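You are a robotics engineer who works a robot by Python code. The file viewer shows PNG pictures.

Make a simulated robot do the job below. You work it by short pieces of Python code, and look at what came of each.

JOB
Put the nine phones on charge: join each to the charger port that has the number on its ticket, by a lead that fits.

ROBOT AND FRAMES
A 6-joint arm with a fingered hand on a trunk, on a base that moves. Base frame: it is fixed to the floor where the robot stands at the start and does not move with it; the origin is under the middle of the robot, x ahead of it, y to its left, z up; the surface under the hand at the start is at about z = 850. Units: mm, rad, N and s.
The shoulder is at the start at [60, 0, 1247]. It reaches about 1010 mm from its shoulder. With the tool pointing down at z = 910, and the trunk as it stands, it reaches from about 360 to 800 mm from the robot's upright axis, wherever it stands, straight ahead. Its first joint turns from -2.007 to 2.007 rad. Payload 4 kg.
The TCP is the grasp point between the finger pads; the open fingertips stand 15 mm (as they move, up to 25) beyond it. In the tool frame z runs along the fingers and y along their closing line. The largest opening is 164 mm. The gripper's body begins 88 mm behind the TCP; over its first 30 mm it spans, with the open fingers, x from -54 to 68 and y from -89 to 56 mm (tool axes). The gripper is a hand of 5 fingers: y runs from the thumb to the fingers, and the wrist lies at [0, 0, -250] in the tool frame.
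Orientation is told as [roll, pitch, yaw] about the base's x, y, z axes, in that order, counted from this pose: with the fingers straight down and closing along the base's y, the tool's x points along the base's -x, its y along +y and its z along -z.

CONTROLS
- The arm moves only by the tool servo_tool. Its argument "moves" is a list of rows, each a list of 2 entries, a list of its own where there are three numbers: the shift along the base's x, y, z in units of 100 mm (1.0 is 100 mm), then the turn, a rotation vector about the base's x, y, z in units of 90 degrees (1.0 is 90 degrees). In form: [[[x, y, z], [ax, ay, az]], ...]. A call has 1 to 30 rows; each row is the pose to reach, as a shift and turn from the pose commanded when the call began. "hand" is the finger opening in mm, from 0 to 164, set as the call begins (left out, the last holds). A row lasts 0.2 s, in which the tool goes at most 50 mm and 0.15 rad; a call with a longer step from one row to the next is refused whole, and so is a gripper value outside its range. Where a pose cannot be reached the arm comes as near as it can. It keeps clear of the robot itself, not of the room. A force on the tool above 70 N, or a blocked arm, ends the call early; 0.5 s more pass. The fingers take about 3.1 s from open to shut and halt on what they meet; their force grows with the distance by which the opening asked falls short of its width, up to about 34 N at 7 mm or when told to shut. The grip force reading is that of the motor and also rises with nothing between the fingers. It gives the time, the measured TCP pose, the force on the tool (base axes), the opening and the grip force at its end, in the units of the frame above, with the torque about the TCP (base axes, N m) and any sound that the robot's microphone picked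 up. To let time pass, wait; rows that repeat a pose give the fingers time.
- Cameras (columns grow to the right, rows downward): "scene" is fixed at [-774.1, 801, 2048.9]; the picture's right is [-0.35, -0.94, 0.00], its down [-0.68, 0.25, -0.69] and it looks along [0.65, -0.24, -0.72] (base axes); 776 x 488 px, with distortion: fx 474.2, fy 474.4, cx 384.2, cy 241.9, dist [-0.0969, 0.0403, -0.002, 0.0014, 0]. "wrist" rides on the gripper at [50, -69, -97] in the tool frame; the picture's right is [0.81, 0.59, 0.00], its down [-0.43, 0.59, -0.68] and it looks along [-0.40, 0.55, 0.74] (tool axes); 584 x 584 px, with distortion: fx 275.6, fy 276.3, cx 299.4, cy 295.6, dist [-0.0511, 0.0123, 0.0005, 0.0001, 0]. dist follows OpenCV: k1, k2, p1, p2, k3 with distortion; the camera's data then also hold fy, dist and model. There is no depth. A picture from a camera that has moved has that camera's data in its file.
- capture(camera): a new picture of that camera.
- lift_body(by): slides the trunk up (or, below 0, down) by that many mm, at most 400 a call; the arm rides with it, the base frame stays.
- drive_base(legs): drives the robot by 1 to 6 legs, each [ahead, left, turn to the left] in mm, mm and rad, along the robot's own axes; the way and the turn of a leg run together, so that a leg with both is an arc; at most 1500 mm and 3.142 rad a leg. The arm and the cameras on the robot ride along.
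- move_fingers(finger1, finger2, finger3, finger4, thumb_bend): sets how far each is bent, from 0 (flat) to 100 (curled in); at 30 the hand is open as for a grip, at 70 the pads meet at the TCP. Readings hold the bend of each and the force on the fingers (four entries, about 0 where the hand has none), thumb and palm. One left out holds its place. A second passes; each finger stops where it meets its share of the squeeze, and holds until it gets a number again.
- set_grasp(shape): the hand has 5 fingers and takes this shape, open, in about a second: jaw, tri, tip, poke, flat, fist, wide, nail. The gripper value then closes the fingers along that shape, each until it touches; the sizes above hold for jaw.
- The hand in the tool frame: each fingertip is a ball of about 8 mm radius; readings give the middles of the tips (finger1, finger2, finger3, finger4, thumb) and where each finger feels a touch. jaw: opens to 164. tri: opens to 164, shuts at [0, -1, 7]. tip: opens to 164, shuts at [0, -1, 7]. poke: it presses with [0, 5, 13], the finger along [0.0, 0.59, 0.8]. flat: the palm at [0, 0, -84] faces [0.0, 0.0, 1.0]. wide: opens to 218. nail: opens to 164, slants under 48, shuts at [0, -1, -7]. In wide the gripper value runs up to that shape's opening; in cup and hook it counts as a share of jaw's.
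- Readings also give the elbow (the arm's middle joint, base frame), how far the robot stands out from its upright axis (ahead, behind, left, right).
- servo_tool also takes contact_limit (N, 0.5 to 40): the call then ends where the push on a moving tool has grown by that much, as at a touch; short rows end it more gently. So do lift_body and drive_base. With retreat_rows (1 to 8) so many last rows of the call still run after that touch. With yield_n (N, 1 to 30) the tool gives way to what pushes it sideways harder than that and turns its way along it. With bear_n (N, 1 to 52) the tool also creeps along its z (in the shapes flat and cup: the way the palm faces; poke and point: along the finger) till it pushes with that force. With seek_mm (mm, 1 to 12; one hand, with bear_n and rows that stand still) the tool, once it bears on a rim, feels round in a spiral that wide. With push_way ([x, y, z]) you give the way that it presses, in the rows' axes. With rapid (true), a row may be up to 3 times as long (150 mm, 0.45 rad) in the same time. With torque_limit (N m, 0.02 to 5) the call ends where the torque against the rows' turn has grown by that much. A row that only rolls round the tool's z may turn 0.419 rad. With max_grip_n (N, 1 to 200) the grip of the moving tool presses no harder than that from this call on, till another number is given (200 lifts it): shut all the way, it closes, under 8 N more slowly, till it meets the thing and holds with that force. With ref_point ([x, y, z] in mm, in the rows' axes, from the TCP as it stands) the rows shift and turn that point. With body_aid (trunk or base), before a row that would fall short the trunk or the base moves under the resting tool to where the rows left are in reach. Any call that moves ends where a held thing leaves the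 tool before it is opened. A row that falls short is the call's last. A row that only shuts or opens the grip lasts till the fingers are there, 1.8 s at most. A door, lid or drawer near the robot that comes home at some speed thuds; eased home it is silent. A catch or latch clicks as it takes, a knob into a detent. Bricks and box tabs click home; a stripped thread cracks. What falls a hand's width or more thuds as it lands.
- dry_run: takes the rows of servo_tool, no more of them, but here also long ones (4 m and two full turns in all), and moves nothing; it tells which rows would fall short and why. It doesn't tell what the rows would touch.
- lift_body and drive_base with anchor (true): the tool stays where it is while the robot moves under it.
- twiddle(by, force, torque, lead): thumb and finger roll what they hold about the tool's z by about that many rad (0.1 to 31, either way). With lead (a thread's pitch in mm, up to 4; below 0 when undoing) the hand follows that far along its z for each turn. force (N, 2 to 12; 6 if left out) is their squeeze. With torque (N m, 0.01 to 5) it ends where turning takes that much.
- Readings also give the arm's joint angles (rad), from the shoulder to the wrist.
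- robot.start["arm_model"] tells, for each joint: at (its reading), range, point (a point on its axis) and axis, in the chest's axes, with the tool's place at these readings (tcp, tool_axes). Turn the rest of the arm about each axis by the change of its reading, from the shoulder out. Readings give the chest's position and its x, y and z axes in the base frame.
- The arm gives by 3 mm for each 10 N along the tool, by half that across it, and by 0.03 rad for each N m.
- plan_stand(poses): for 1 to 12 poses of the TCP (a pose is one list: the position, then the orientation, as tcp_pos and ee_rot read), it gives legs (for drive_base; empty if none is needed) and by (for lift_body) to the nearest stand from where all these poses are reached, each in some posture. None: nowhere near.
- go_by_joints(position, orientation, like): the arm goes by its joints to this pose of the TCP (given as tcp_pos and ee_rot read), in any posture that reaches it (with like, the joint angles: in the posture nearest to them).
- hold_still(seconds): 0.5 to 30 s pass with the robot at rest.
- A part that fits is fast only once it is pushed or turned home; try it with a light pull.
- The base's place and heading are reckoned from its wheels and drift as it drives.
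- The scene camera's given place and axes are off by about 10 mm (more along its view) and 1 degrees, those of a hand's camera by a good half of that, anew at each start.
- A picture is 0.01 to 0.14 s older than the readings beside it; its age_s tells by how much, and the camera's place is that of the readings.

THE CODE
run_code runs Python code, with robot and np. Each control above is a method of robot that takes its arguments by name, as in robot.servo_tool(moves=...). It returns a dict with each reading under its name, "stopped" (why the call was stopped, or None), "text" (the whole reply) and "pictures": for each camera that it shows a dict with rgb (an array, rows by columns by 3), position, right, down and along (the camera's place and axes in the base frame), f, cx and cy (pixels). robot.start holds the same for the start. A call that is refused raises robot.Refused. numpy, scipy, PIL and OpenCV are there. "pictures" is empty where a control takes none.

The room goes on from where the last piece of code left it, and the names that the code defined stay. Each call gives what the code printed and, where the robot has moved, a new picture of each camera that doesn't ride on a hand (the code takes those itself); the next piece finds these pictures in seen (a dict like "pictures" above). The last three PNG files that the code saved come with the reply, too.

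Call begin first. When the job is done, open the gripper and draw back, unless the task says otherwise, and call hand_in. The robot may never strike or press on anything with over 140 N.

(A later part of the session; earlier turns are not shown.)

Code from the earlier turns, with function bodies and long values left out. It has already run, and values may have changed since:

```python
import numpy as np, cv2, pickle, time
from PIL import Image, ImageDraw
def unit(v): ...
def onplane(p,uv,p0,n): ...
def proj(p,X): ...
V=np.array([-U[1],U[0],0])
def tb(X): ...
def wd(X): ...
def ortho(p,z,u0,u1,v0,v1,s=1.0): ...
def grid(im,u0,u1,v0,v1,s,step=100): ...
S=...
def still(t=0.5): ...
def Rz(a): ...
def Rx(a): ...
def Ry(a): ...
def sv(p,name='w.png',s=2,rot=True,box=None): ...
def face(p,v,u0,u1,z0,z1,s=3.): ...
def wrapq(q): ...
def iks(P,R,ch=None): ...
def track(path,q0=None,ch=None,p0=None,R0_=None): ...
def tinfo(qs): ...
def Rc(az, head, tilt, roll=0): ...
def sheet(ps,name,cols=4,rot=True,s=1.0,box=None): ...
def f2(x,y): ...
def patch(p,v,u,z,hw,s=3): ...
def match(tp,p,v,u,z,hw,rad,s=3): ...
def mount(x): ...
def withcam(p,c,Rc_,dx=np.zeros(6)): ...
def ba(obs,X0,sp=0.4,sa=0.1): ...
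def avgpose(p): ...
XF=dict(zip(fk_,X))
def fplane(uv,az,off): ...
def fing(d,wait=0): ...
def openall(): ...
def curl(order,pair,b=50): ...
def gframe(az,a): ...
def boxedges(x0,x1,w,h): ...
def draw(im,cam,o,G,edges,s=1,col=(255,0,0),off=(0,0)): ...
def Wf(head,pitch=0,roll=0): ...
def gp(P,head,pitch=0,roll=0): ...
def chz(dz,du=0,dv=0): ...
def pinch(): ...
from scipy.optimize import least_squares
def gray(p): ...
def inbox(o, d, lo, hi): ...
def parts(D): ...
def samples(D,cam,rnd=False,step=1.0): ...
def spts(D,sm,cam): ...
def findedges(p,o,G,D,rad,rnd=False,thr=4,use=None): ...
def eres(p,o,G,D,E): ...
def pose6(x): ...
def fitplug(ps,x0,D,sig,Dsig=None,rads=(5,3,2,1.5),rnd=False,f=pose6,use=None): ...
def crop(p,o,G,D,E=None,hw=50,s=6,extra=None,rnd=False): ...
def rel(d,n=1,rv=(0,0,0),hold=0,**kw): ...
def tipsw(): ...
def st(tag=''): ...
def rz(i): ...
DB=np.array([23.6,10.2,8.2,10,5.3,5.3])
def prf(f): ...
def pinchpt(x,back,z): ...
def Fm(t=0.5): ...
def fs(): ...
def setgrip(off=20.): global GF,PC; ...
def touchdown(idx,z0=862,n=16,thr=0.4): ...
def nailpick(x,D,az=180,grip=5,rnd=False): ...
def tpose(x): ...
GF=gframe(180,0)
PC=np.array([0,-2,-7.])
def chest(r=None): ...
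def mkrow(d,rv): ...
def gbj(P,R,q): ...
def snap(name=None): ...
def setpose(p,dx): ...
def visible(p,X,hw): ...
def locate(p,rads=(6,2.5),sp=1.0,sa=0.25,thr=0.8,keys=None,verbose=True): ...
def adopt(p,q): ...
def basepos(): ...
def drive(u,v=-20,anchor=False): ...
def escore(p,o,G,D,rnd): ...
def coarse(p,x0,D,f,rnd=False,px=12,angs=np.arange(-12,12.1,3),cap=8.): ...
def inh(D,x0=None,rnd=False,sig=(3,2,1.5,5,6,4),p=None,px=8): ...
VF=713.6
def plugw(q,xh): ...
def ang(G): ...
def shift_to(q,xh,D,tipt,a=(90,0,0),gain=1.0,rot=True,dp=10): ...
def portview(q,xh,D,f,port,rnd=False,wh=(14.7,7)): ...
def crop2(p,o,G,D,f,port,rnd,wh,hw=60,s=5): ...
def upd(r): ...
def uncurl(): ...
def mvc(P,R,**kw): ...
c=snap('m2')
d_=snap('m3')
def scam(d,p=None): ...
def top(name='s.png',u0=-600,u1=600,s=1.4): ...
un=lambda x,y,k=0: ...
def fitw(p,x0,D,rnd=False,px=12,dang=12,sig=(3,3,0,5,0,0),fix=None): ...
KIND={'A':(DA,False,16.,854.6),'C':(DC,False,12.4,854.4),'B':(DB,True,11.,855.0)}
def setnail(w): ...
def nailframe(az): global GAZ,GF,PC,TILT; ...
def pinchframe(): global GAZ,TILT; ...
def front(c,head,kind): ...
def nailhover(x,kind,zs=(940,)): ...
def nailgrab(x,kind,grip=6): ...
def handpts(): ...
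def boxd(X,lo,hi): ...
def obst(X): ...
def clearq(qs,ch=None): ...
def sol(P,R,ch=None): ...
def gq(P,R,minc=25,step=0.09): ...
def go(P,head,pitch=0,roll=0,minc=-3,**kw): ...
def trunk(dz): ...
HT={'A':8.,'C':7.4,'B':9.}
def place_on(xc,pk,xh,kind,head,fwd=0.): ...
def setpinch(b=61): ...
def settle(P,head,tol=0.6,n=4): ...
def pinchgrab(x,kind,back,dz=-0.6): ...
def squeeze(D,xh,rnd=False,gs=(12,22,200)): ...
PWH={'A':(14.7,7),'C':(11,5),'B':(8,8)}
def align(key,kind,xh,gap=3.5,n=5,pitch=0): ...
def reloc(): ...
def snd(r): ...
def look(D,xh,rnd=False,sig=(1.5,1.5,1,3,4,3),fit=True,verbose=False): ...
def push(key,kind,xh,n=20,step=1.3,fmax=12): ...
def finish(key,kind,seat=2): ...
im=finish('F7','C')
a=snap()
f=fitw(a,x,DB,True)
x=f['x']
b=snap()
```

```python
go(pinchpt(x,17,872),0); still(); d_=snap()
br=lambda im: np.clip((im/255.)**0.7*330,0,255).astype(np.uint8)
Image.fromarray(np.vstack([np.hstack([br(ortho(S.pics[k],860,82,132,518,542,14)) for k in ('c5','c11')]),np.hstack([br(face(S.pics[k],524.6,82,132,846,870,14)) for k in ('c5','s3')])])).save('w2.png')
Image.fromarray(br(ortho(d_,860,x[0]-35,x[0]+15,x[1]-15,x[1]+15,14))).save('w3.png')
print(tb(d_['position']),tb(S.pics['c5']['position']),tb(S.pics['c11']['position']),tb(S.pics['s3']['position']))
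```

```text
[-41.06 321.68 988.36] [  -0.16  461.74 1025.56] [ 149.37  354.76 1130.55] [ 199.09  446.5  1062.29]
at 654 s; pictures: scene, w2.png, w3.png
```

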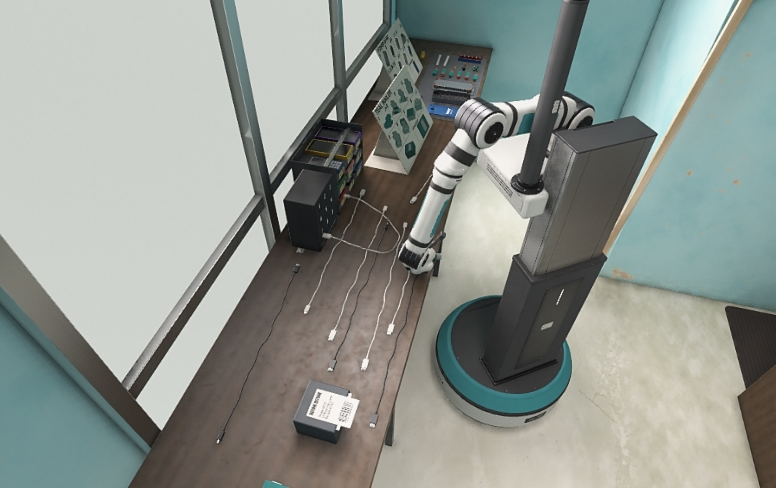

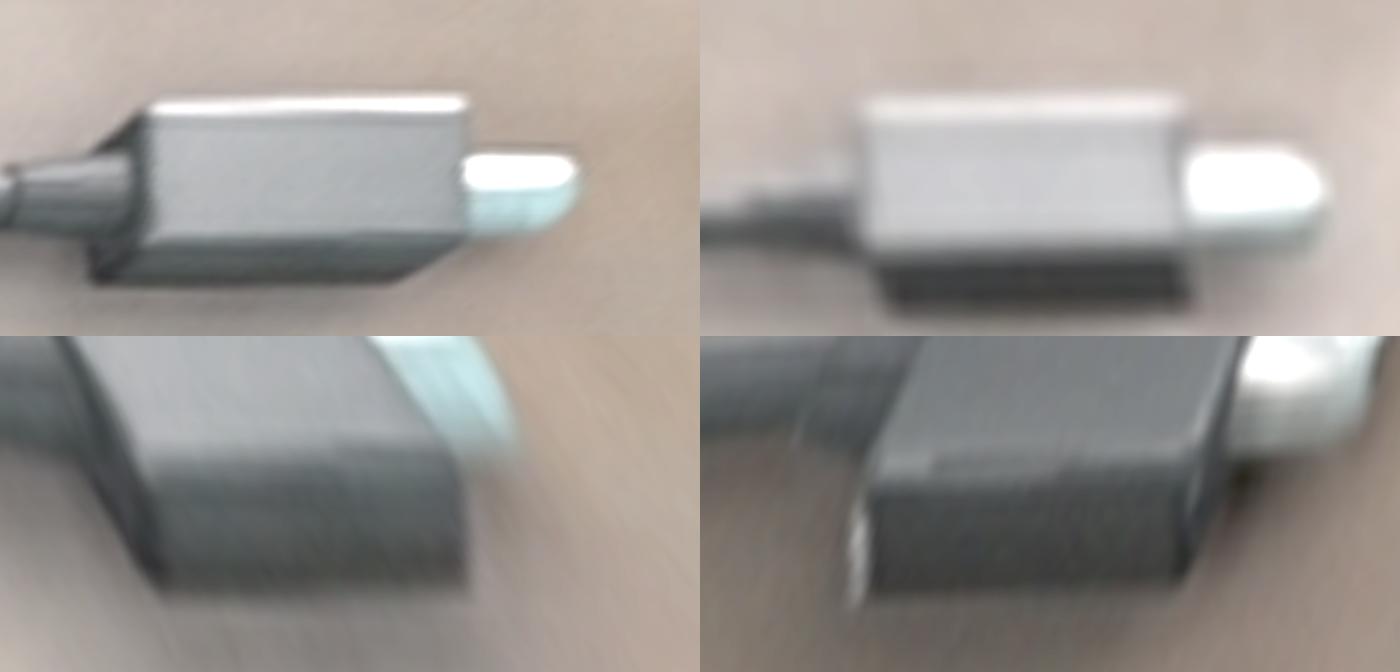

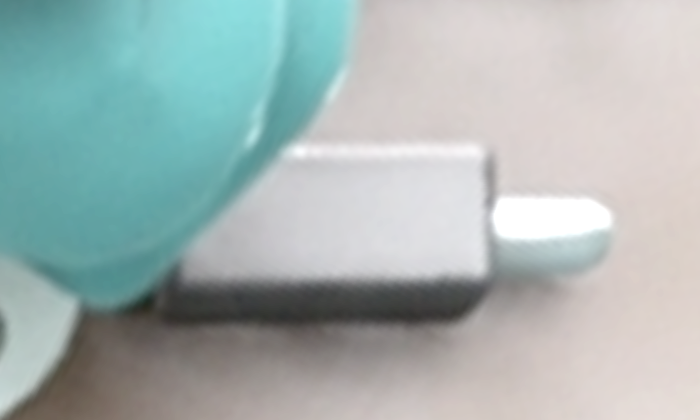

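```python
_samples=samples
def samples(D,cam,rnd=False,step=1.0):
    s=_samples(D,cam,rnd,step)
    if rnd and abs(cam[0])<0.5*np.linalg.norm(cam): s+=[(2,np.array([1.,a,0]),1,True) for a in(-0.25,-0.1,0.1,0.25)]
    return s
DB=np.array([23.6,9.7,9.4,10,5.3,5.3]); x[2]=855.7
f=fitplug([d_],x,DB,[2,2,0,4,0,0],[0,0,0,1,0.5,0],rnd=True,rads=(3,2,1.5)); prf(f); print(f['D']); DB[3]=f['D'][3]; DB[4:]=f['D'][4]; x=f['x']
KIND['B']=(DB,True,10.,855.7); HT['B']=10.
im0=crop(d_,*pose6(x),DB,f['E'][0],50,4,rnd=True)
def edgegrab(x,kind,back):
    D,rnd,w,_=KIND[kind]
    b=np.interp((w/2+7+2.8)/0.951,[8.2,12.1,20.2,28.7],[70,68,64,60]); fing({0:b,3:b})
    P=pinchpt(x,back,864); go(P+[0,0,4],x[3]); settle(P+[0,0,3],x[3],0.6,3); rel((0,0,-3),3,hold=1)
    touchdown((0,3)); 
    for k in range(4):
        rel((0,0,0.6),1,hold=1)
        if max(S.r['finger forces'])<0.3: break
    rel((0,0,0.4),1,hold=1,max_grip_n=6)
    fing({0:76,3:76},1.5); st('closed'); print(S.r.get('touch'),rz(0),rz(3))
    rel((0,0,8),4,hold=1); still(); st('lift'); print(S.r.get('touch'),rz(0),rz(3)); f=inh(D,[back,0,-4.5,0,0,0],rnd,px=5)
    return f
f=edgegrab(x,'B',18); xh=f['x']; sheet([im0,cv2.resize(f['im'],(400,400))],'w.png',cols=2,rot=False,s=1.5)
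```

```text
x [ -4.72 368.2  855.7    1.09   0.     0.  ] sd [0.1  0.11 0.   0.48 0.   0.  ] n 62 med 0.21
[23.6   9.7   9.4   9.48  4.78  5.3 ]
touch at [-21.71 366.61 860.02] [1.5, 0.0, 0.0, 0.8, 0.0, 0.1] [860.84 860.92]
closed pinch [-21.88 366.84 860.75] F [ 0.18 -0.3   0.76] ff [2.3, 0.0, 0.1, 2.0, 0.1, 0.1] bend [69.0, 81.0, 91.0, 69.0, 100.0] stop None 
[[6.0, -3.1, 6.6], None, None, [-6.2, -3.1, 6.2], None] [12.42 -0.7   5.2 ] [12.49  0.25  5.  ]
lift pinch [-21.77 367.18 869.92] F [0.01 0.04 0.  ] ff [1.7, 0.1, 0.0, 1.6, 0.0, 0.0] bend [69.0, 81.0, 91.0, 69.0, 100.0] stop None 
[[5.4, -1.5, 6.9], None, None, [-5.9, -2.3, 6.6], None] [12.42 -0.7   5.2 ] [11.61 -0.51  4.4 ]
x [16.11  0.02 -3.49  3.45  0.76 -2.04] sd [0.43 0.49 1.2  0.91 1.56 1.77] n 44 med 0.14
at 672 s; pictures: scene, w.png
```

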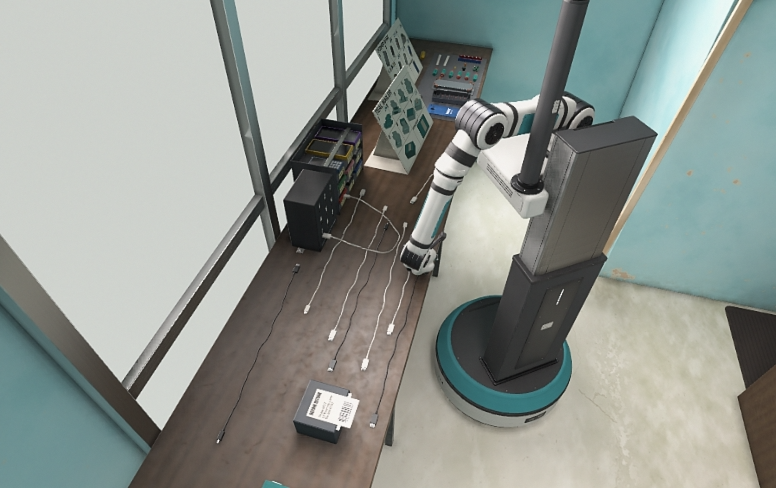

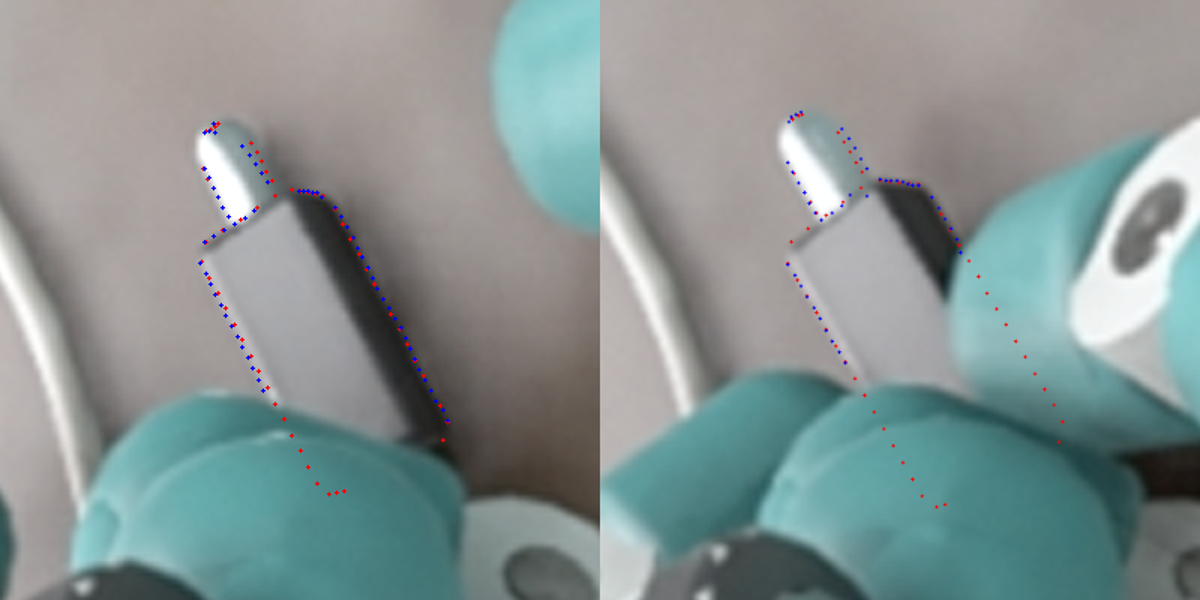

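```python
go((60,385,885),3); go((200,400,880),0); still(); p=snap(); f=inh(DB,xh,True,p=p,px=3); xh=f['x']
im=ortho(p,852.7,170,290,375,425,8); grid(im,170,290,375,425,8,10).save('w.png'); print(pinch(),tb(tpose(xh)[0]))
```

```text
x [15.99  0.13 -2.8   3.74  2.66 -0.47] sd [0.48 0.57 1.31 0.9  1.28 2.27] n 42 med 0.15
[200.57 401.3  881.64] [216.55 401.41 878.81]
at 676 s; pictures: scene, w.png
```

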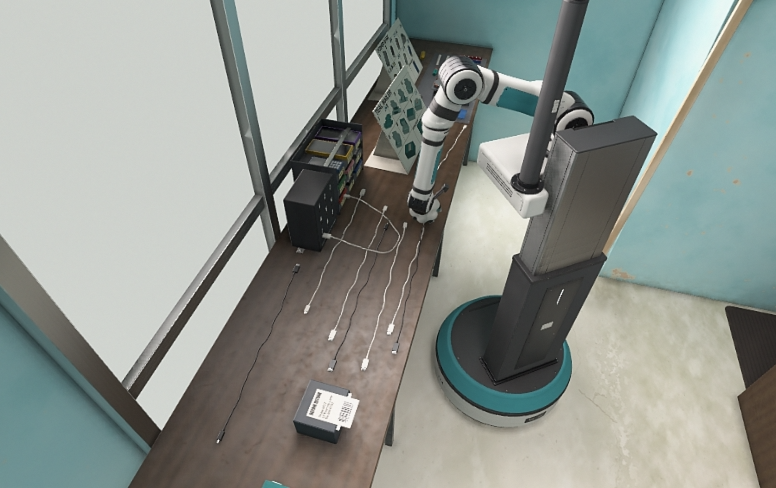

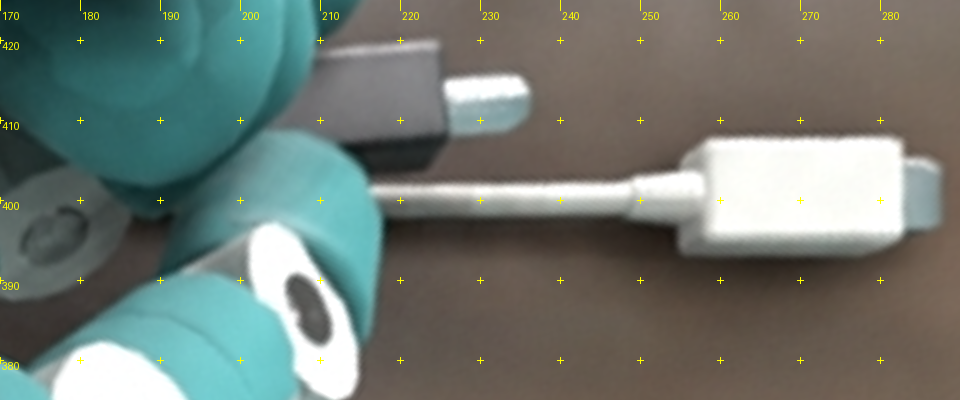

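```python
go((203,400.6,869),-3.5); settle((203,400.6,868),0)
for k in range(12):
    rel((0,0,-1),1,hold=1); F=Fm(); print(pinch(),F,S.r['finger forces'],rz(0),rz(3),S.r.get('touch')[0],S.r.get('touch')[3])
    if pinch()[2]<859.3 or F[2]>6: break
rel((0,0,12),4,hold=1); still(); st(); print(rz(0),rz(3),S.r.get('touch')); f=inh(DB,xh+[0,0,3,0,0,0],True,px=6); xh=f['x']; sheet([f['im']],'w.png',cols=1,rot=False)
```

```text
[203.93 401.61 866.95] [ 0.35  0.32 -0.11] [1.7, 0.0, 0.0, 1.7, 0.0, 0.0] [11.45 -0.28  6.4 ] [11.61 -0.51  4.4 ] [4.9, -2.1, 7.0] [-6.3, -2.3, 7.0]
[202.13 400.51 865.75] [-0.1  -0.58  0.16] [1.8, 0.0, 0.0, 1.5, 0.0, 0.0] [11.45 -0.28  6.4 ] [11.61 -0.51  4.4 ] [5.4, -1.7, 7.3] [-6.0, -2.1, 6.9]
[203.37 401.19 864.15] [ 0.2   0.11 -0.02] [1.7, 0.0, 0.0, 1.6, 0.0, 0.1] [11.45 -0.28  6.4 ] [11.61 -0.51  4.4 ] [5.3, -2.2, 6.7] [-6.4, -1.7, 7.3]
[201.45 401.75 863.75] [-0.08 -0.17  0.31] [1.8, 0.0, 0.1, 1.8, 0.0, 0.0] [11.45 -0.28  6.4 ] [11.61 -0.51  4.4 ] [5.3, -2.3, 7.2] [-6.5, -2.5, 7.1]
[202.55 399.94 863.05] [-0.27  0.45  1.29] [2.2, 0.1, 0.0, 2.6, 0.0, 0.0] [11.45 -0.28  6.4 ] [11.61 -0.51  4.4 ] [4.8, -3.1, 5.6] [-6.5, -3.1, 6.7]
[202.31 399.78 862.64] [0.18 0.04 1.19] [2.6, 0.0, 0.0, 2.8, 0.0, 0.1] [11.45 -0.28  6.4 ] [11.61 -0.51  4.4 ] [5.2, -2.7, 6.0] [-6.1, -3.0, 6.1]
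[202.17 399.8  859.44] [ 0.16 -0.05  1.08] [2.1, 0.0, 0.0, 2.3, 0.0, 0.1] [12.64 -0.73  5.9 ] [11.61 -0.51  4.4 ] [5.6, -4.6, 5.5] [-5.9, -4.6, 5.5]
[203.87 401.2  860.14] [0.11 0.45 1.77] [2.2, 0.0, 0.0, 3.8, 0.0, 0.0] [12.64 -0.73  5.9 ] [11.61 -0.51  4.4 ] [4.7, -4.2, 5.9] [-7.1, -1.8, 8.0]
[201.47 400.89 859.93] [0.31 0.27 1.39] [1.5, 0.0, 0.0, 2.8, 0.0, 0.1] [12.64 -0.73  5.9 ] [11.83  0.15  4.4 ] [4.1, -3.9, 5.9] [-8.2, -2.0, 8.5]
[200.93 401.11 859.73] [0.49 0.44 0.51] [1.0, 0.1, 0.1, 1.4, 0.0, 0.0] [12.64 -0.73  5.9 ] [13.06 -0.25  4.2 ] [6.7, -3.9, 6.1] [-7.9, -1.5, 8.0]
[201.75 402.35 859.93] [-0.57 -0.25  1.4 ] [1.6, 0.1, 0.0, 1.2, 0.1, 0.0] [12.64 -0.73  5.9 ] [13.03 -0.03  5.7 ] [9.3, -2.2, 9.7] [-8.4, -2.4, 6.9]
[201.86 402.56 859.55] [-1.07 -0.23  3.94] [3.9, 0.0, 0.1, 2.5, 0.0, 0.0] [13.24 -0.95  6.1 ] [13.03 -0.03  5.7 ] [9.7, -1.5, 13.1] [-10.6, 0.3, 9.0]
 pinch [202.13 401.02 870.34] F [-0.1  -0.11 -0.42] ff [0.5, 0.0, 0.0, 0.7, 0.1, 0.0] bend [68.0, 80.0, 89.0, 68.0, 100.0] stop None 
[12.84 -0.03  5.3 ] [13.03 -0.03  5.7 ] [[6.5, -3.7, 6.2], None, None, [-6.0, -3.9, 5.6], None]
x [17.68 -0.61  0.89  1.54  4.2   1.27] sd [0.49 0.55 1.27 0.81 1.17 2.45] n 45 med 0.11
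at 694 s; pictures: scene, w.png
```

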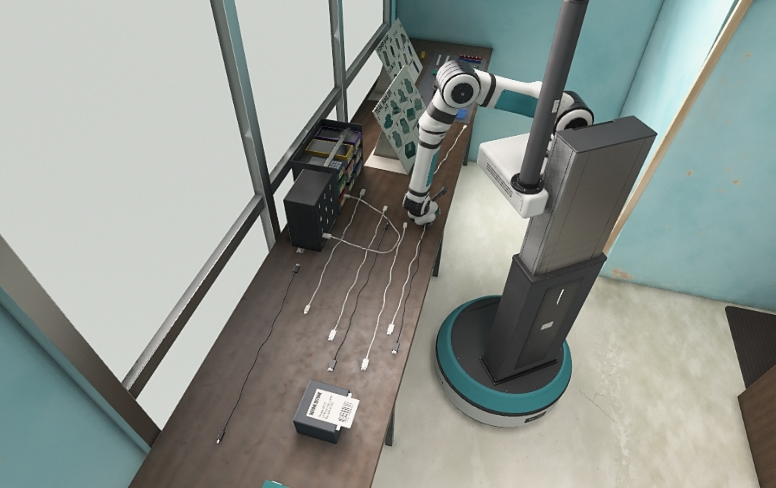

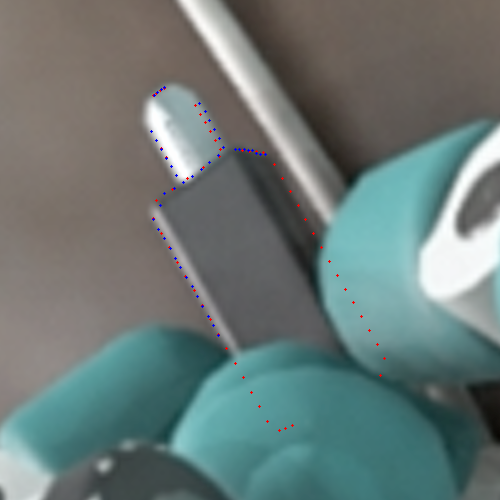

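```python
f=squeeze(DB,xh,True); xh=f['x']
go((220,420,1020),10); drive(490,anchor=True); go((267,540,1040),60); go((267,620,950),90); q=reloc(); go((267,665,904),90); q=reloc()
f=inh(DB,xh,True,px=4); xh=f['x']; sv(q,'w2.png',1.5,False)
q,xh,im=align('F2','B',xh); sheet([im],'w.png',cols=1,rot=False,s=1.3); top()
```

```text
[10.1, 0.0, 0.0, 10.1, 0.0, 0.1] [10.42  2.23  5.3 ] [10.59 -3.02  6.  ] [[5.9, -1.0, 4.9], None, None, [-5.1, -1.1, 5.2], None]
x [14.02 -3.03  1.21 -1.18  1.29  2.11] sd [0.41 0.46 1.18 0.75 1.2  1.53] n 47 med 0.10
base (array([498.64, -21.83,   0.  ]), np.float64(-0.0037748621947734807)) None
loc ['P6', 'D7', 'D8', 'P9', 'D9', 'F3', 'T3', 'F9', 'T9', 'T7', 'F2', 'T2'] d [-5.01  0.44  0.32] [-0.1  -0.07  0.21] res 0.8
frame corr [-1.17  2.09  0.  ] 1.08
loc ['D9', 'T3', 'F9', 'T9', 'T7', 'F2', 'T2'] d [ 0.94 -0.18 -0.62] [-0.15  0.02 -0.04] res 0.9
frame corr [-0.65  2.08  0.  ] 1.05
x [13.49 -2.74  1.19  0.66 -0.09  1.78] sd [0.45 0.51 1.31 1.2  1.35 1.91] n 39 med 0.05
loc ['D9', 'T3', 'F9', 'T9', 'T7', 'F2', 'T2'] d [-0.   -0.06 -0.62] [-0.11  0.   -0.01] res 0.9
tip [269.03 687.63 904.98] ang [91. -3.  2.] xh [13.4 -2.7  1.1  1.5 -3.3  2.1] nf 7 n 38 F [-0.1 -0.1 -0.2] ff 10.0 10.0 0.1
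tip [268.31 700.93 904.27] ang [89.  4.  0.] xh [13.5 -2.8  1.3  0.5  0.6  2.1] nf 8 n 39 F [-0.1  0.1  0.1] ff 10.1 10.1 0.1
tip [267.17 710.33 902.26] ang [90. -1.  1.] xh [13.4 -2.8  1.3  0.7 -1.1  2.6] nf 7 n 42 F [ 0.1  0.  -0.2] ff 10.2 10.1 0.1
tip [267.5  710.8  903.27] ang [90. -2.  1.] xh [13.4 -2.9  1.4  1.  -1.8  3. ] nf 7 n 42 F [-0.4 -0.3 -0.2] ff 10.1 10.1 0.1
at 720 s; pictures: scene, w2.png, w.png, s.png
```

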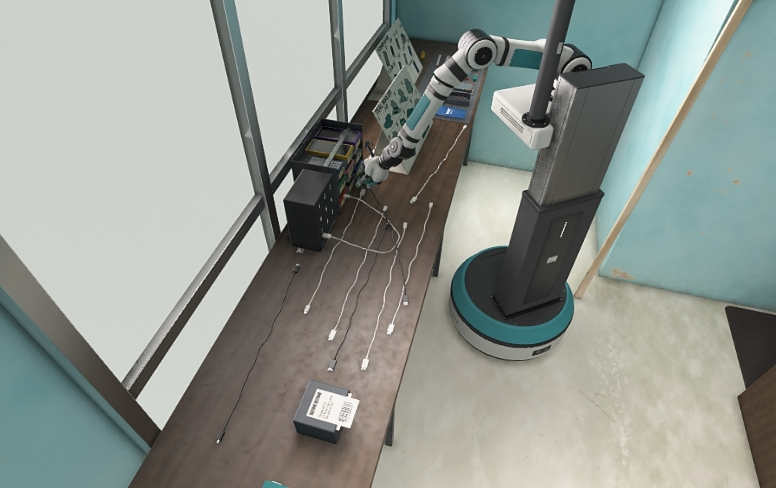

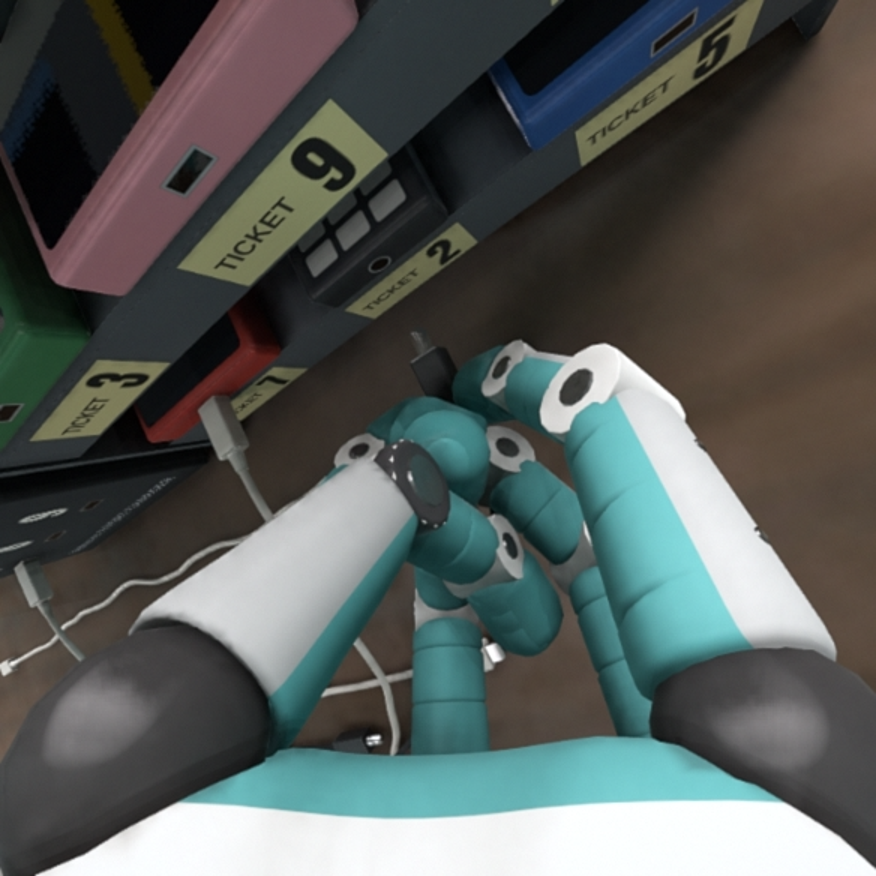

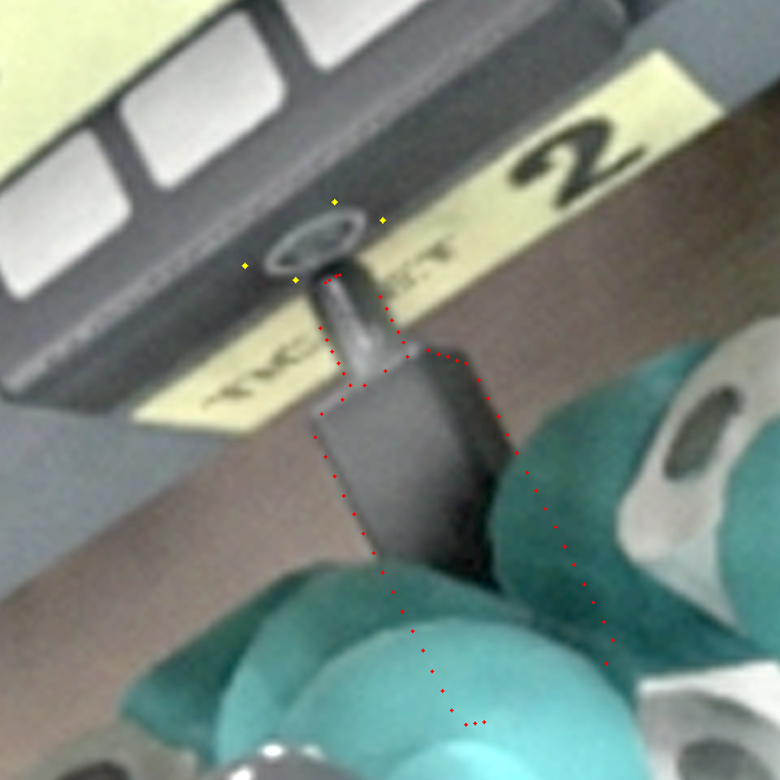

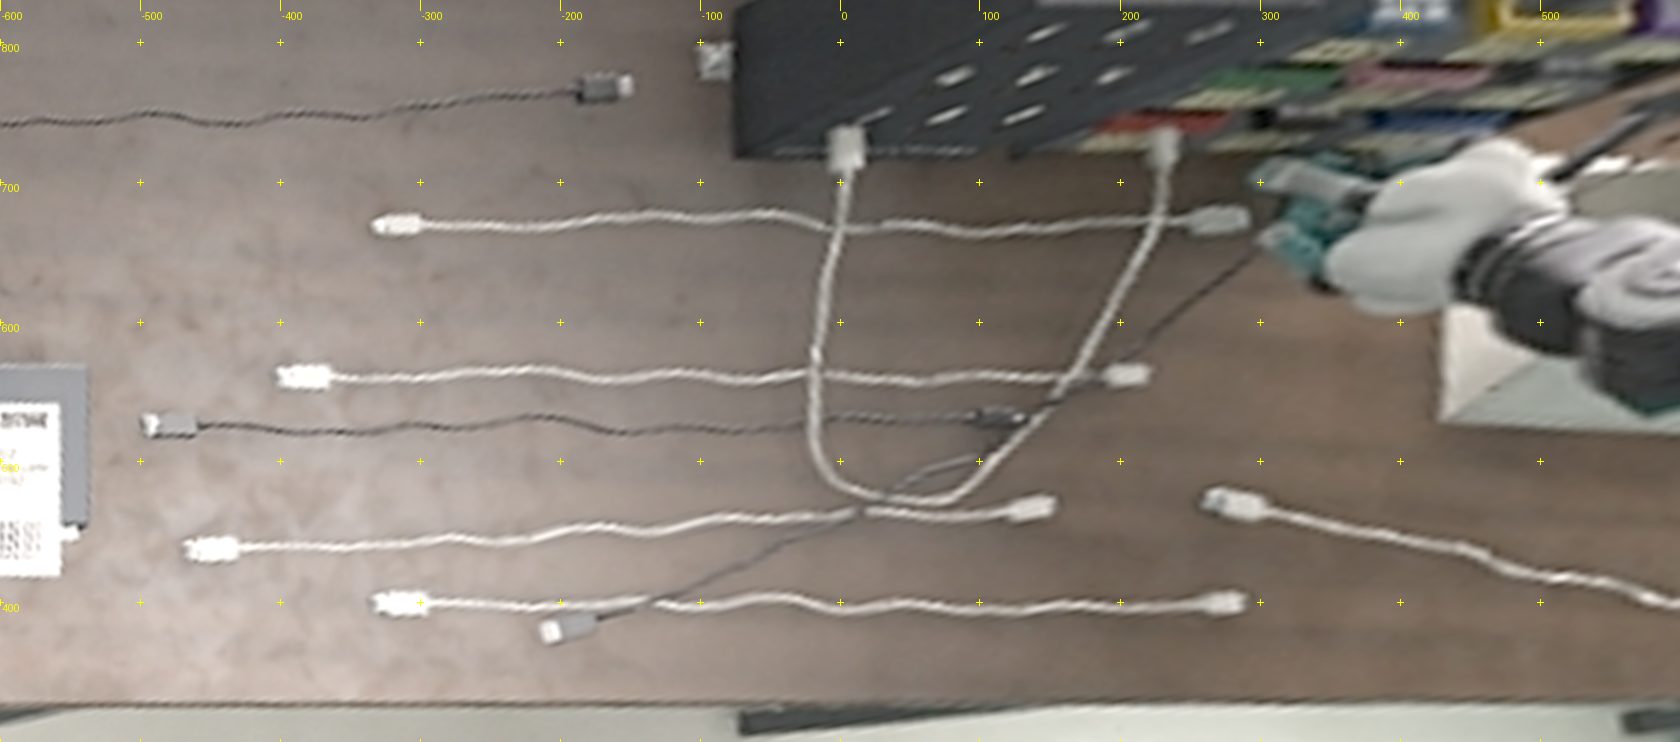

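```python
xh,outs=push('F2','B',xh,n=24,fmax=14); sheet(outs[::max(1,len(outs)//7)][:7]+outs[-1:],'w.png',cols=4,rot=False)
if S.snap: sheet([finish('F2','B')],'w2.png',cols=1,rot=False)
```

```text
tip [267.21 710.98 903.23] ang [90. -3.  1.] xh [13.  -3.   1.5  1.  -2.3  3.2] nf 7 n 40 F [-0.3 -0.9 -0.2] ff 10.2 10.2 0.0
tip [267.3  711.95 903.63] ang [90. -2.  1.] xh [13.2 -3.1  1.6  0.4 -1.5  3.5] nf 7 n 42 F [-0.2 -2.7  0.3] ff 10.5 10.4 0.1
tip [267.55 713.05 904.  ] ang [88. -3.  2.] xh [13.1 -3.6  1.7 -0.9 -2.4  4.3] nf 7 n 29 F [-0.2 -4.9  0. ] ff 11.1 10.7 0.1
on rim?
at 724 s; pictures: scene, w.png
```

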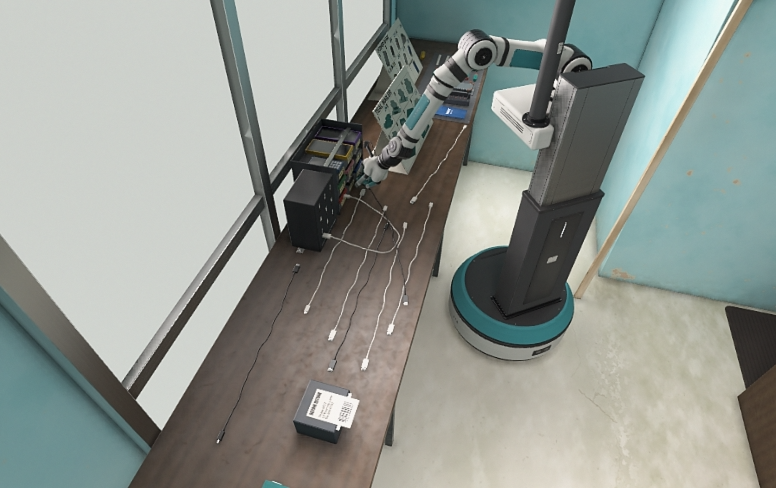

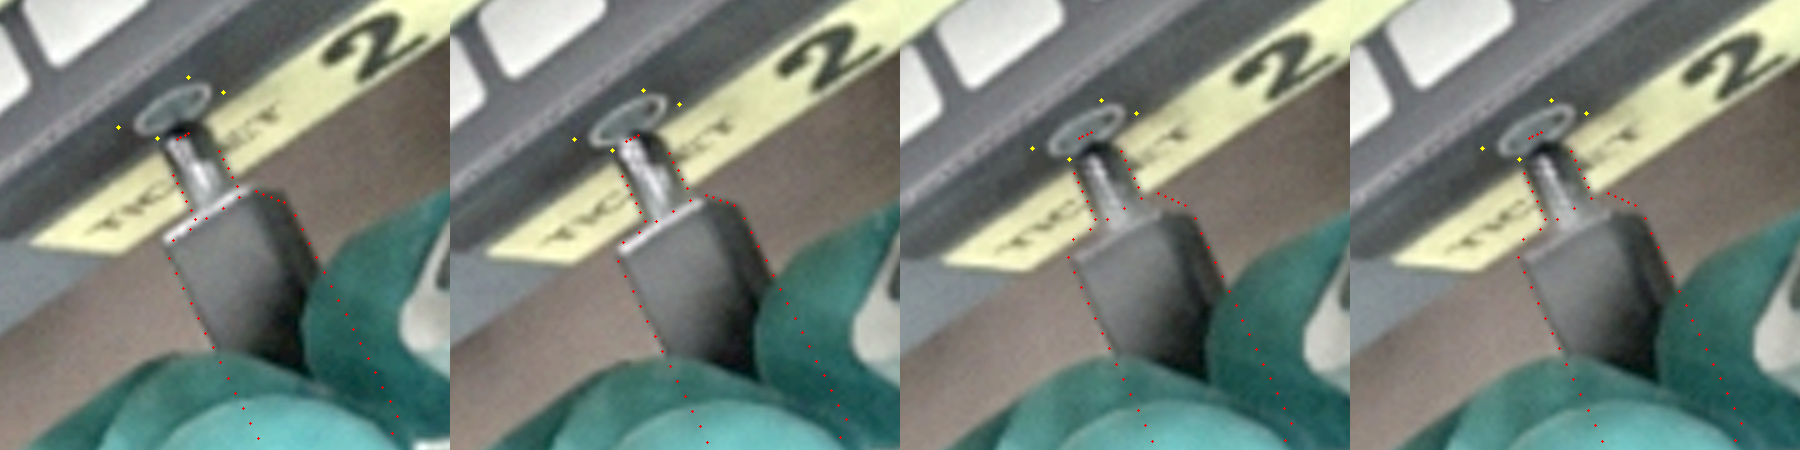

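```python
def lighttouch(f0=1.0):
    F=Fm()
    for k in range(10):
        if abs(-F[1]-f0)<0.55: break
        rel((0,np.clip((f0+F[1])*0.6,-2,1.0) if -F[1]>0.4 else 1.0,0),1,hold=1); F=Fm()
    return F
def zoom(q,c,hw=30,s=14,gam=0.7,name='w.png',marks=()):
    c=np.round(c).astype(int); off=c-hw
    im=cv2.warpAffine(q['rgb'],np.array([[s,0,(-off[0]+.5)*s-.5],[0,s,(-off[1]+.5)*s-.5]],float),(2*hw*s,2*hw*s),flags=cv2.INTER_CUBIC)
    im=np.clip((im/max(np.percentile(im,99),50))**gam*250,0,255).astype(np.uint8)
    for m_ in marks: cv2.circle(im,tuple(((m_-off+.5)*s-.5).round().astype(int)),2,(255,0,0),-1)
    Image.fromarray(im).save(name); S.unz=lambda x,y: (np.array([x,y])+.5)/s-.5+off
print(lighttouch()); q,_,tip,G,f=look(DB,xh,True,fit=False)
zoom(q,proj(q,tpose(xh)[0])[0]); print(tb(q['position']),tipsw()[[0,3]].mean(0))
```

```text
[-0.36 -0.72 -0.46]
tip [268.6  711.7  904.21] ang [88. -3.  2.] xh [13.1 -3.6  1.7 -0.9 -2.4  4.3] nf 7 n None F [-0.1 -0.6 -0.1] ff 10.6 10.8 0.1
[ 307.26  669.05 1022.52] [265.54 685.1  901.25]
at 727 s; pictures: scene, w.png
```

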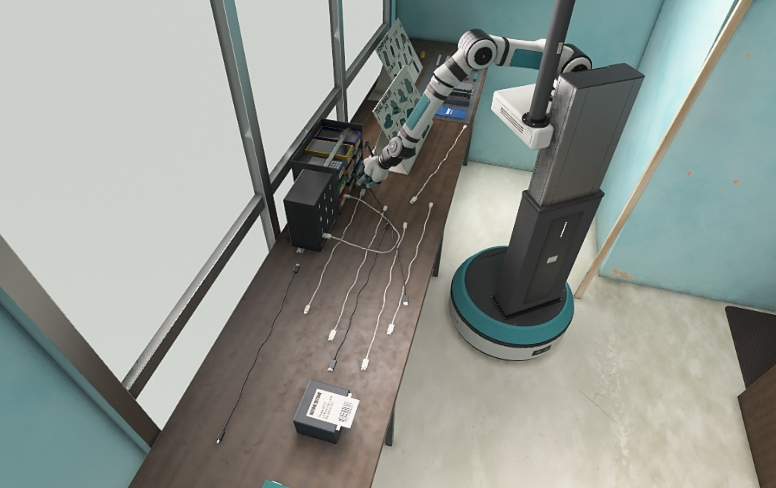

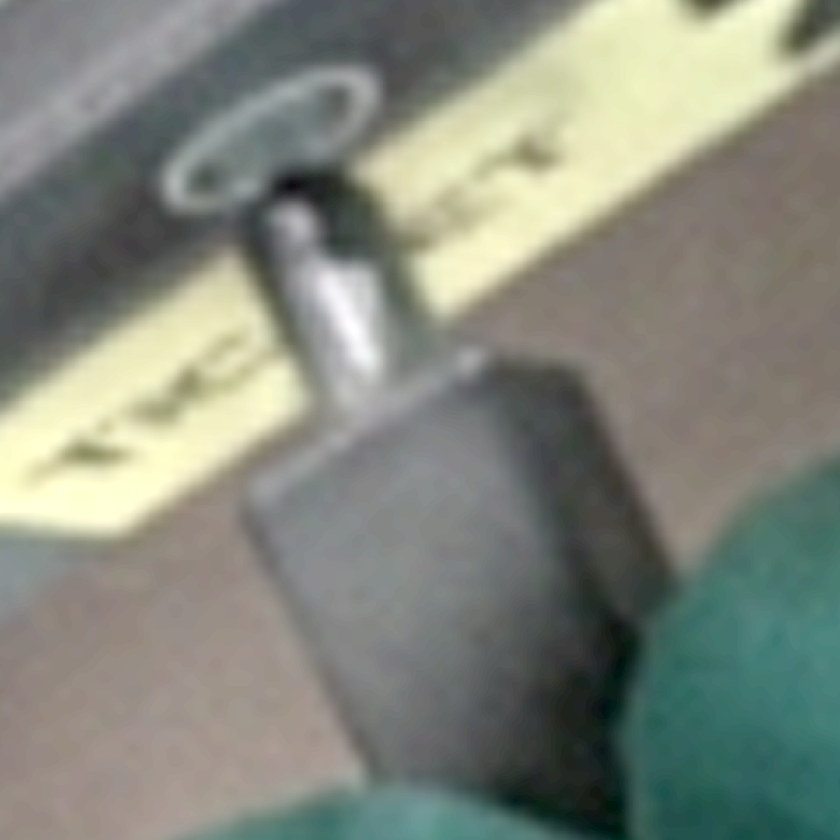

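```python
def manual(q,xh,pts,lines,tipplane=None,l=10.,pw=1.5):
    S.last=q; pc=GF.T@(np.array(q['tips'])[[0,3]].mean(0)-PC)
    def res(x):
        o,G=tpose(x); r=[]
        for X,uv in pts: r+=list((proj(q,o+G@X)[0]-uv)/0.4)
        for (A,B),uv in lines:
            a,b=proj(q,[o+G@A,o+G@B]); t=unit(b-a); r.append(((uv-a)@[-t[1],t[0]])/0.3)
        if tipplane: r.append((tb(o+G[:,0]*l)[1]-tipplane)/0.2)
        M=Rz(x[3])@Ry(-x[4])@Rx(x[5]); c=M.T@(pc-x[:3]); r+=[c[1]/0.8,c[2]/pw,x[5]/4,x[4]/10]
        return np.array(r)
    s=least_squares(res,xh); o,G=tpose(s.x); print('xh',s.x,'tip',tb(o+G[:,0]*l),'ang',ang(G),'res',s.fun.round(1)); return s.x
u_=S.unz; w=4.8
pts=[(np.array([0,w,w]),u_(243,492)),(np.array([0,-w,w]),u_(487,352)),(np.array([0,-w,-w]),u_(583,372)),(np.array([10,0,1.6]),u_(287,177))]
lines=[((np.array([0,w,w]),np.array([-20,w,w])),u_(372,780)),((np.array([0,-w,-w]),np.array([-20,-w,-w])),u_(680,580))]
print(tb(onplane(q,[u_(287,177),u_(271,139)],wd([0,XF['F2'][1],0]),V)),XF['F2'])
manual(q,xh,pts,lines); xm=manual(q,xh,pts,lines,XF['F2'][1])
```

```text
[[266.17 713.69 899.25]
 [267.57 713.69 903.09]] [267.53 713.69 903.27]
xh [14.38 -1.19 -3.71 -2.22 -0.51  1.8 ] tip [266.62 713.53 899.04] ang [86.99 -0.77 -0.26] res [ 0.3  0.  -0.9  0.3  1.   1.6 -1.  -1.6  0.5 -0.1  0.5  1.1  0.5 -0.1]
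xh [14.5  -1.07 -4.04 -2.21 -0.59  1.67] tip [266.51 713.65 898.69] ang [86.99 -0.84 -0.39] res [ 0.4 -0.1 -1.1  0.2  0.9  1.5 -0.9 -1.6  0.6 -0.2 -0.2  0.3  1.3  0.4 -0.1]
at 727 s; pictures: none, as the robot has not moved
```

```python
DB[3]=10.
def align_fixed(key,kind,xh,gap=3.,n=5,rot=True):
    D,rnd=KIND[kind][:2]; port=XF[key]; tgt=np.array([port[0],VF-gap,port[2]])
    for k in range(n):
        q,_,tip,G,f=look(D,xh,rnd,fit=False)
        if np.abs(tip-tgt)[[0,2]].max()<0.4 and abs(tip[1]-tgt[1])<1.5: break
        if k<n-1: shift_to(q,xh,D,tgt,gain=0.85 if k else 1,rot=rot and k==0)
    return q
def push(key,kind,xh,n=20,step=1.3,fmax=12,fit=True):
    D,rnd=KIND[kind][:2]; port=XF[key]; outs=[]; S.snap=False; S.log=[]; t0=None
    for k in range(n):
        rel((0,step,0),2,hold=1)
        q,xh,tip,G,f=look(D,xh,rnd,fit=fit); outs.append(crop2(q,*plugw(q,xh),D,f,port,rnd,PWH[kind],hw=45,s=5)); F=-tb(S.r['mean force'])[1]; S.log.append((tip,F))
        ff=S.r['finger forces']
        if S.snap or F>fmax or max(ff[1],ff[2],ff[4],ff[5])>1.5 or min(ff[0],ff[3])<3: break
        if fit and F>4.0 and tip[1]<VF+0.5: print('on rim?'); break
    return xh,outs
rel((0,-4,0),2,hold=1); xh=xm; q=align_fixed('F2','B',xh)
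xh,outs=push('F2','B',xh,n=9,fmax=4,fit=False); sheet(outs[-4:],'w.png',cols=4,rot=False)
```

```text
tip [265.93 709.51 897.99] ang [87. -1. -0.] xh [14.5 -1.1 -4.  -2.2 -0.6  1.7] nf 7 n None F [0.1 0.1 0.3] ff 10.7 10.8 0.1
tip [267.27 710.69 902.62] ang [90. -0. -0.] xh [14.5 -1.1 -4.  -2.2 -0.6  1.7] nf 8 n None F [ 0.1  0.2 -0.1] ff 10.6 10.6 0.1
tip [268.17 710.65 903.69] ang [90. -0. -0.] xh [14.5 -1.1 -4.  -2.2 -0.6  1.7] nf 8 n None F [-0.  -0.1 -0.2] ff 10.6 10.8 0.1
tip [267.18 710.28 903.74] ang [90. -0. -0.] xh [14.5 -1.1 -4.  -2.2 -0.6  1.7] nf 8 n None F [ 0.1  0.  -0.1] ff 10.6 10.6 0.0
tip [267.52 710.79 902.73] ang [90. -0. -0.] xh [14.5 -1.1 -4.  -2.2 -0.6  1.7] nf 8 n None F [ 0.2  0.  -0.1] ff 10.6 10.7 0.1
tip [267.97 711.6  902.77] ang [90. -0. -0.] xh [14.5 -1.1 -4.  -2.2 -0.6  1.7] nf 8 n None F [-0.2 -0.2  0. ] ff 10.5 10.7 0.1
tip [267.82 713.28 902.76] ang [90. -0. -0.] xh [14.5 -1.1 -4.  -2.2 -0.6  1.7] nf 8 n None F [-0.1 -0.1  0. ] ff 10.6 10.6 0.1
tip [267.85 713.77 902.81] ang [90. -0. -0.] xh [14.5 -1.1 -4.  -2.2 -0.6  1.7] nf 8 n None F [ 0.  -0.8 -0.3] ff 10.7 10.8 0.1
tip [267.84 714.75 902.93] ang [90. -0. -0.] xh [14.5 -1.1 -4.  -2.2 -0.6  1.7] nf 8 n None F [ 0.  -1.9 -0.1] ff 10.7 10.8 0.1
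tip [267.67 715.77 903.19] ang [90. -0. -0.] xh [14.5 -1.1 -4.  -2.2 -0.6  1.7] nf 8 n None F [ 0.1 -2.7  0.1] ff 10.6 10.5 0.1
tip [267.25 717.27 903.6 ] ang [90. -0. -0.] xh [14.5 -1.1 -4.  -2.2 -0.6  1.7] nf 8 n None F [-0.  -4.2  0.4] ff 10.7 10.5 0.0
at 741 s; pictures: scene, w.png
```

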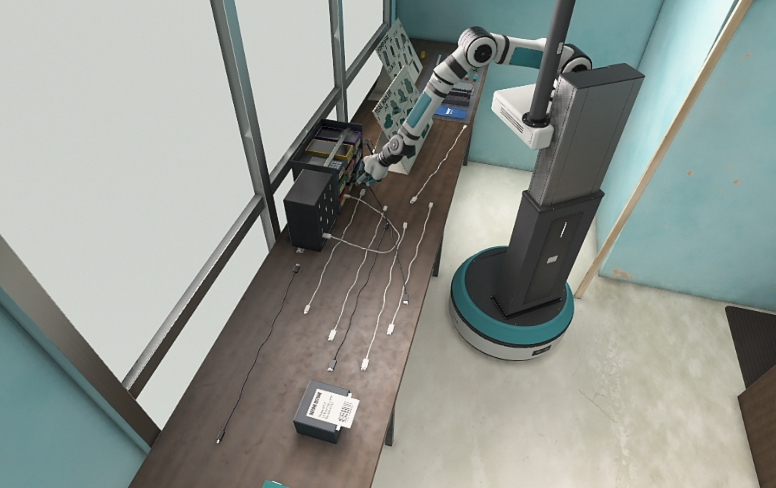

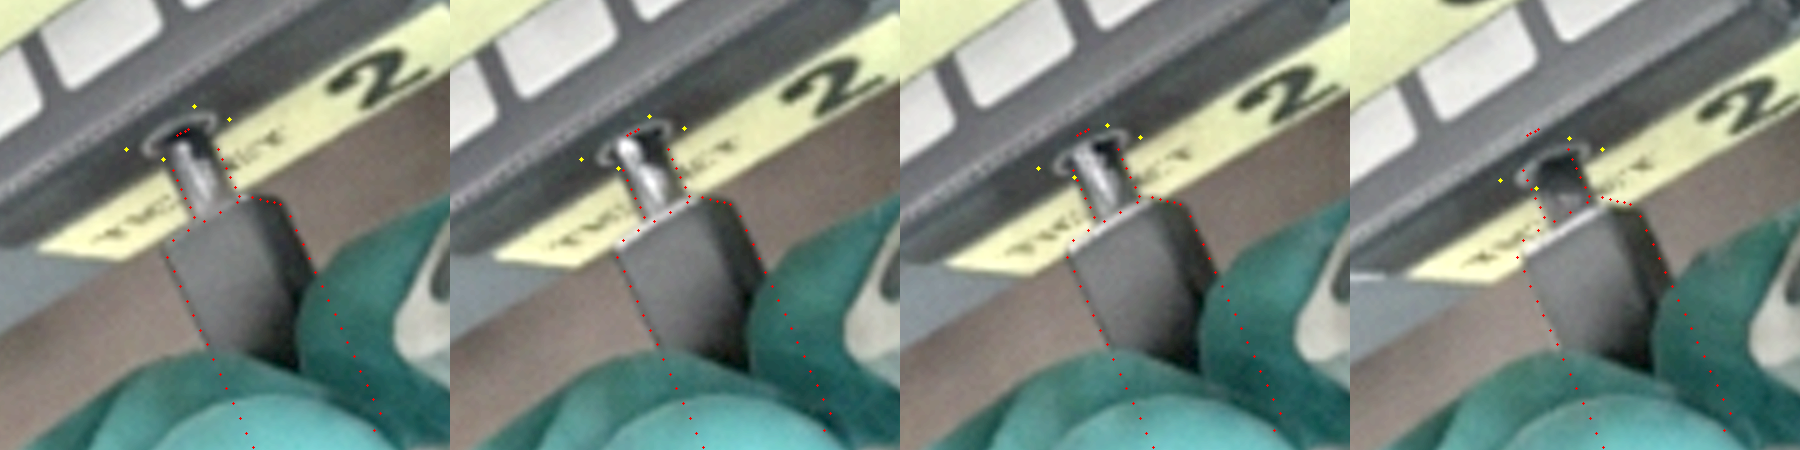

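```python
xh,outs=push('F2','B',xh,n=20,fmax=14,fit=False)
print(S.snap)
if S.snap: sheet([finish('F2','B')],'w2.png',cols=1,rot=False)
```

```text
tip [267.4  718.37 903.32] ang [90. -0. -0.] xh [14.5 -1.1 -4.  -2.2 -0.6  1.7] nf 7 n None F [ 0.1 -4.6  0.3] ff 10.8 10.7 0.1
tip [267.4  719.11 903.21] ang [90. -0. -0.] xh [14.5 -1.1 -4.  -2.2 -0.6  1.7] nf 7 n None F [-0.2 -5.2  0.4] ff 11.0 10.8 0.1
tip [267.59 719.7  903.73] ang [90. -0. -0.] xh [14.5 -1.1 -4.  -2.2 -0.6  1.7] nf 8 n None F [-0.1 -6.1  0.4] ff 11.0 11.0 0.1
tip [266.96 720.71 903.59] ang [90. -0. -0.] xh [14.5 -1.1 -4.  -2.2 -0.6  1.7] nf 8 n None F [ 0.2 -6.8  1.1] ff 11.4 11.1 0.1
tip [267.63 721.62 903.64] ang [90. -0. -0.] xh [14.5 -1.1 -4.  -2.2 -0.6  1.7] nf 8 n None F [-0.3 -8.8  0.8] ff 11.4 11.5 0.1
tip [267.32 722.18 903.13] ang [90. -1. -0.] xh [14.5 -1.1 -4.  -2.2 -0.6  1.7] nf 8 n None F [-0.  -9.4  1. ] ff 11.6 11.6 0.1
tip [267.23 723.44 903.26] ang [90. -1. -0.] xh [14.5 -1.1 -4.  -2.2 -0.6  1.7] nf 5 n None F [ -0.7 -10.5   0.8] ff 11.9 11.8 0.1
tip [267.08 724.27 903.43] ang [90. -1. -0.] xh [14.5 -1.1 -4.  -2.2 -0.6  1.7] nf 5 n None F [ -0.2 -11.3   0.8] ff 12.1 12.0 0.0
tip [266.93 725.52 902.84] ang [90. -1. -0.] xh [14.5 -1.1 -4.  -2.2 -0.6  1.7] nf 5 n None F [ -0.2 -12.1   1.5] ff 12.7 12.2 0.1
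tip [266.91 726.26 902.98] ang [90. -1. -0.] xh [14.5 -1.1 -4.  -2.2 -0.6  1.7] nf 5 n None F [ -0.1 -13.    1.7] ff 13.1 12.5 0.1
   SOUND ['heard: snap']
tip [267.78 728.76 903.2 ] ang [90. -1. -0.] xh [14.5 -1.1 -4.  -2.2 -0.6  1.7] nf 4 n None F [ -0.6 -10.2   1.5] ff 12.5 12.6 0.1
True
seat [ -0.12 -11.68   1.92] [12.9, 0.0, 0.0, 12.6, 0.0, 0.0]
pull [-0.37  1.67 -1.04] [10.4, 0.0, 0.0, 10.7, 0.0, 0.0]
F2 seated [267.49 713.59 903.28  89.33   0.1   -2.75] n 40 med 0.06
at 770 s; pictures: scene, w2.png
```

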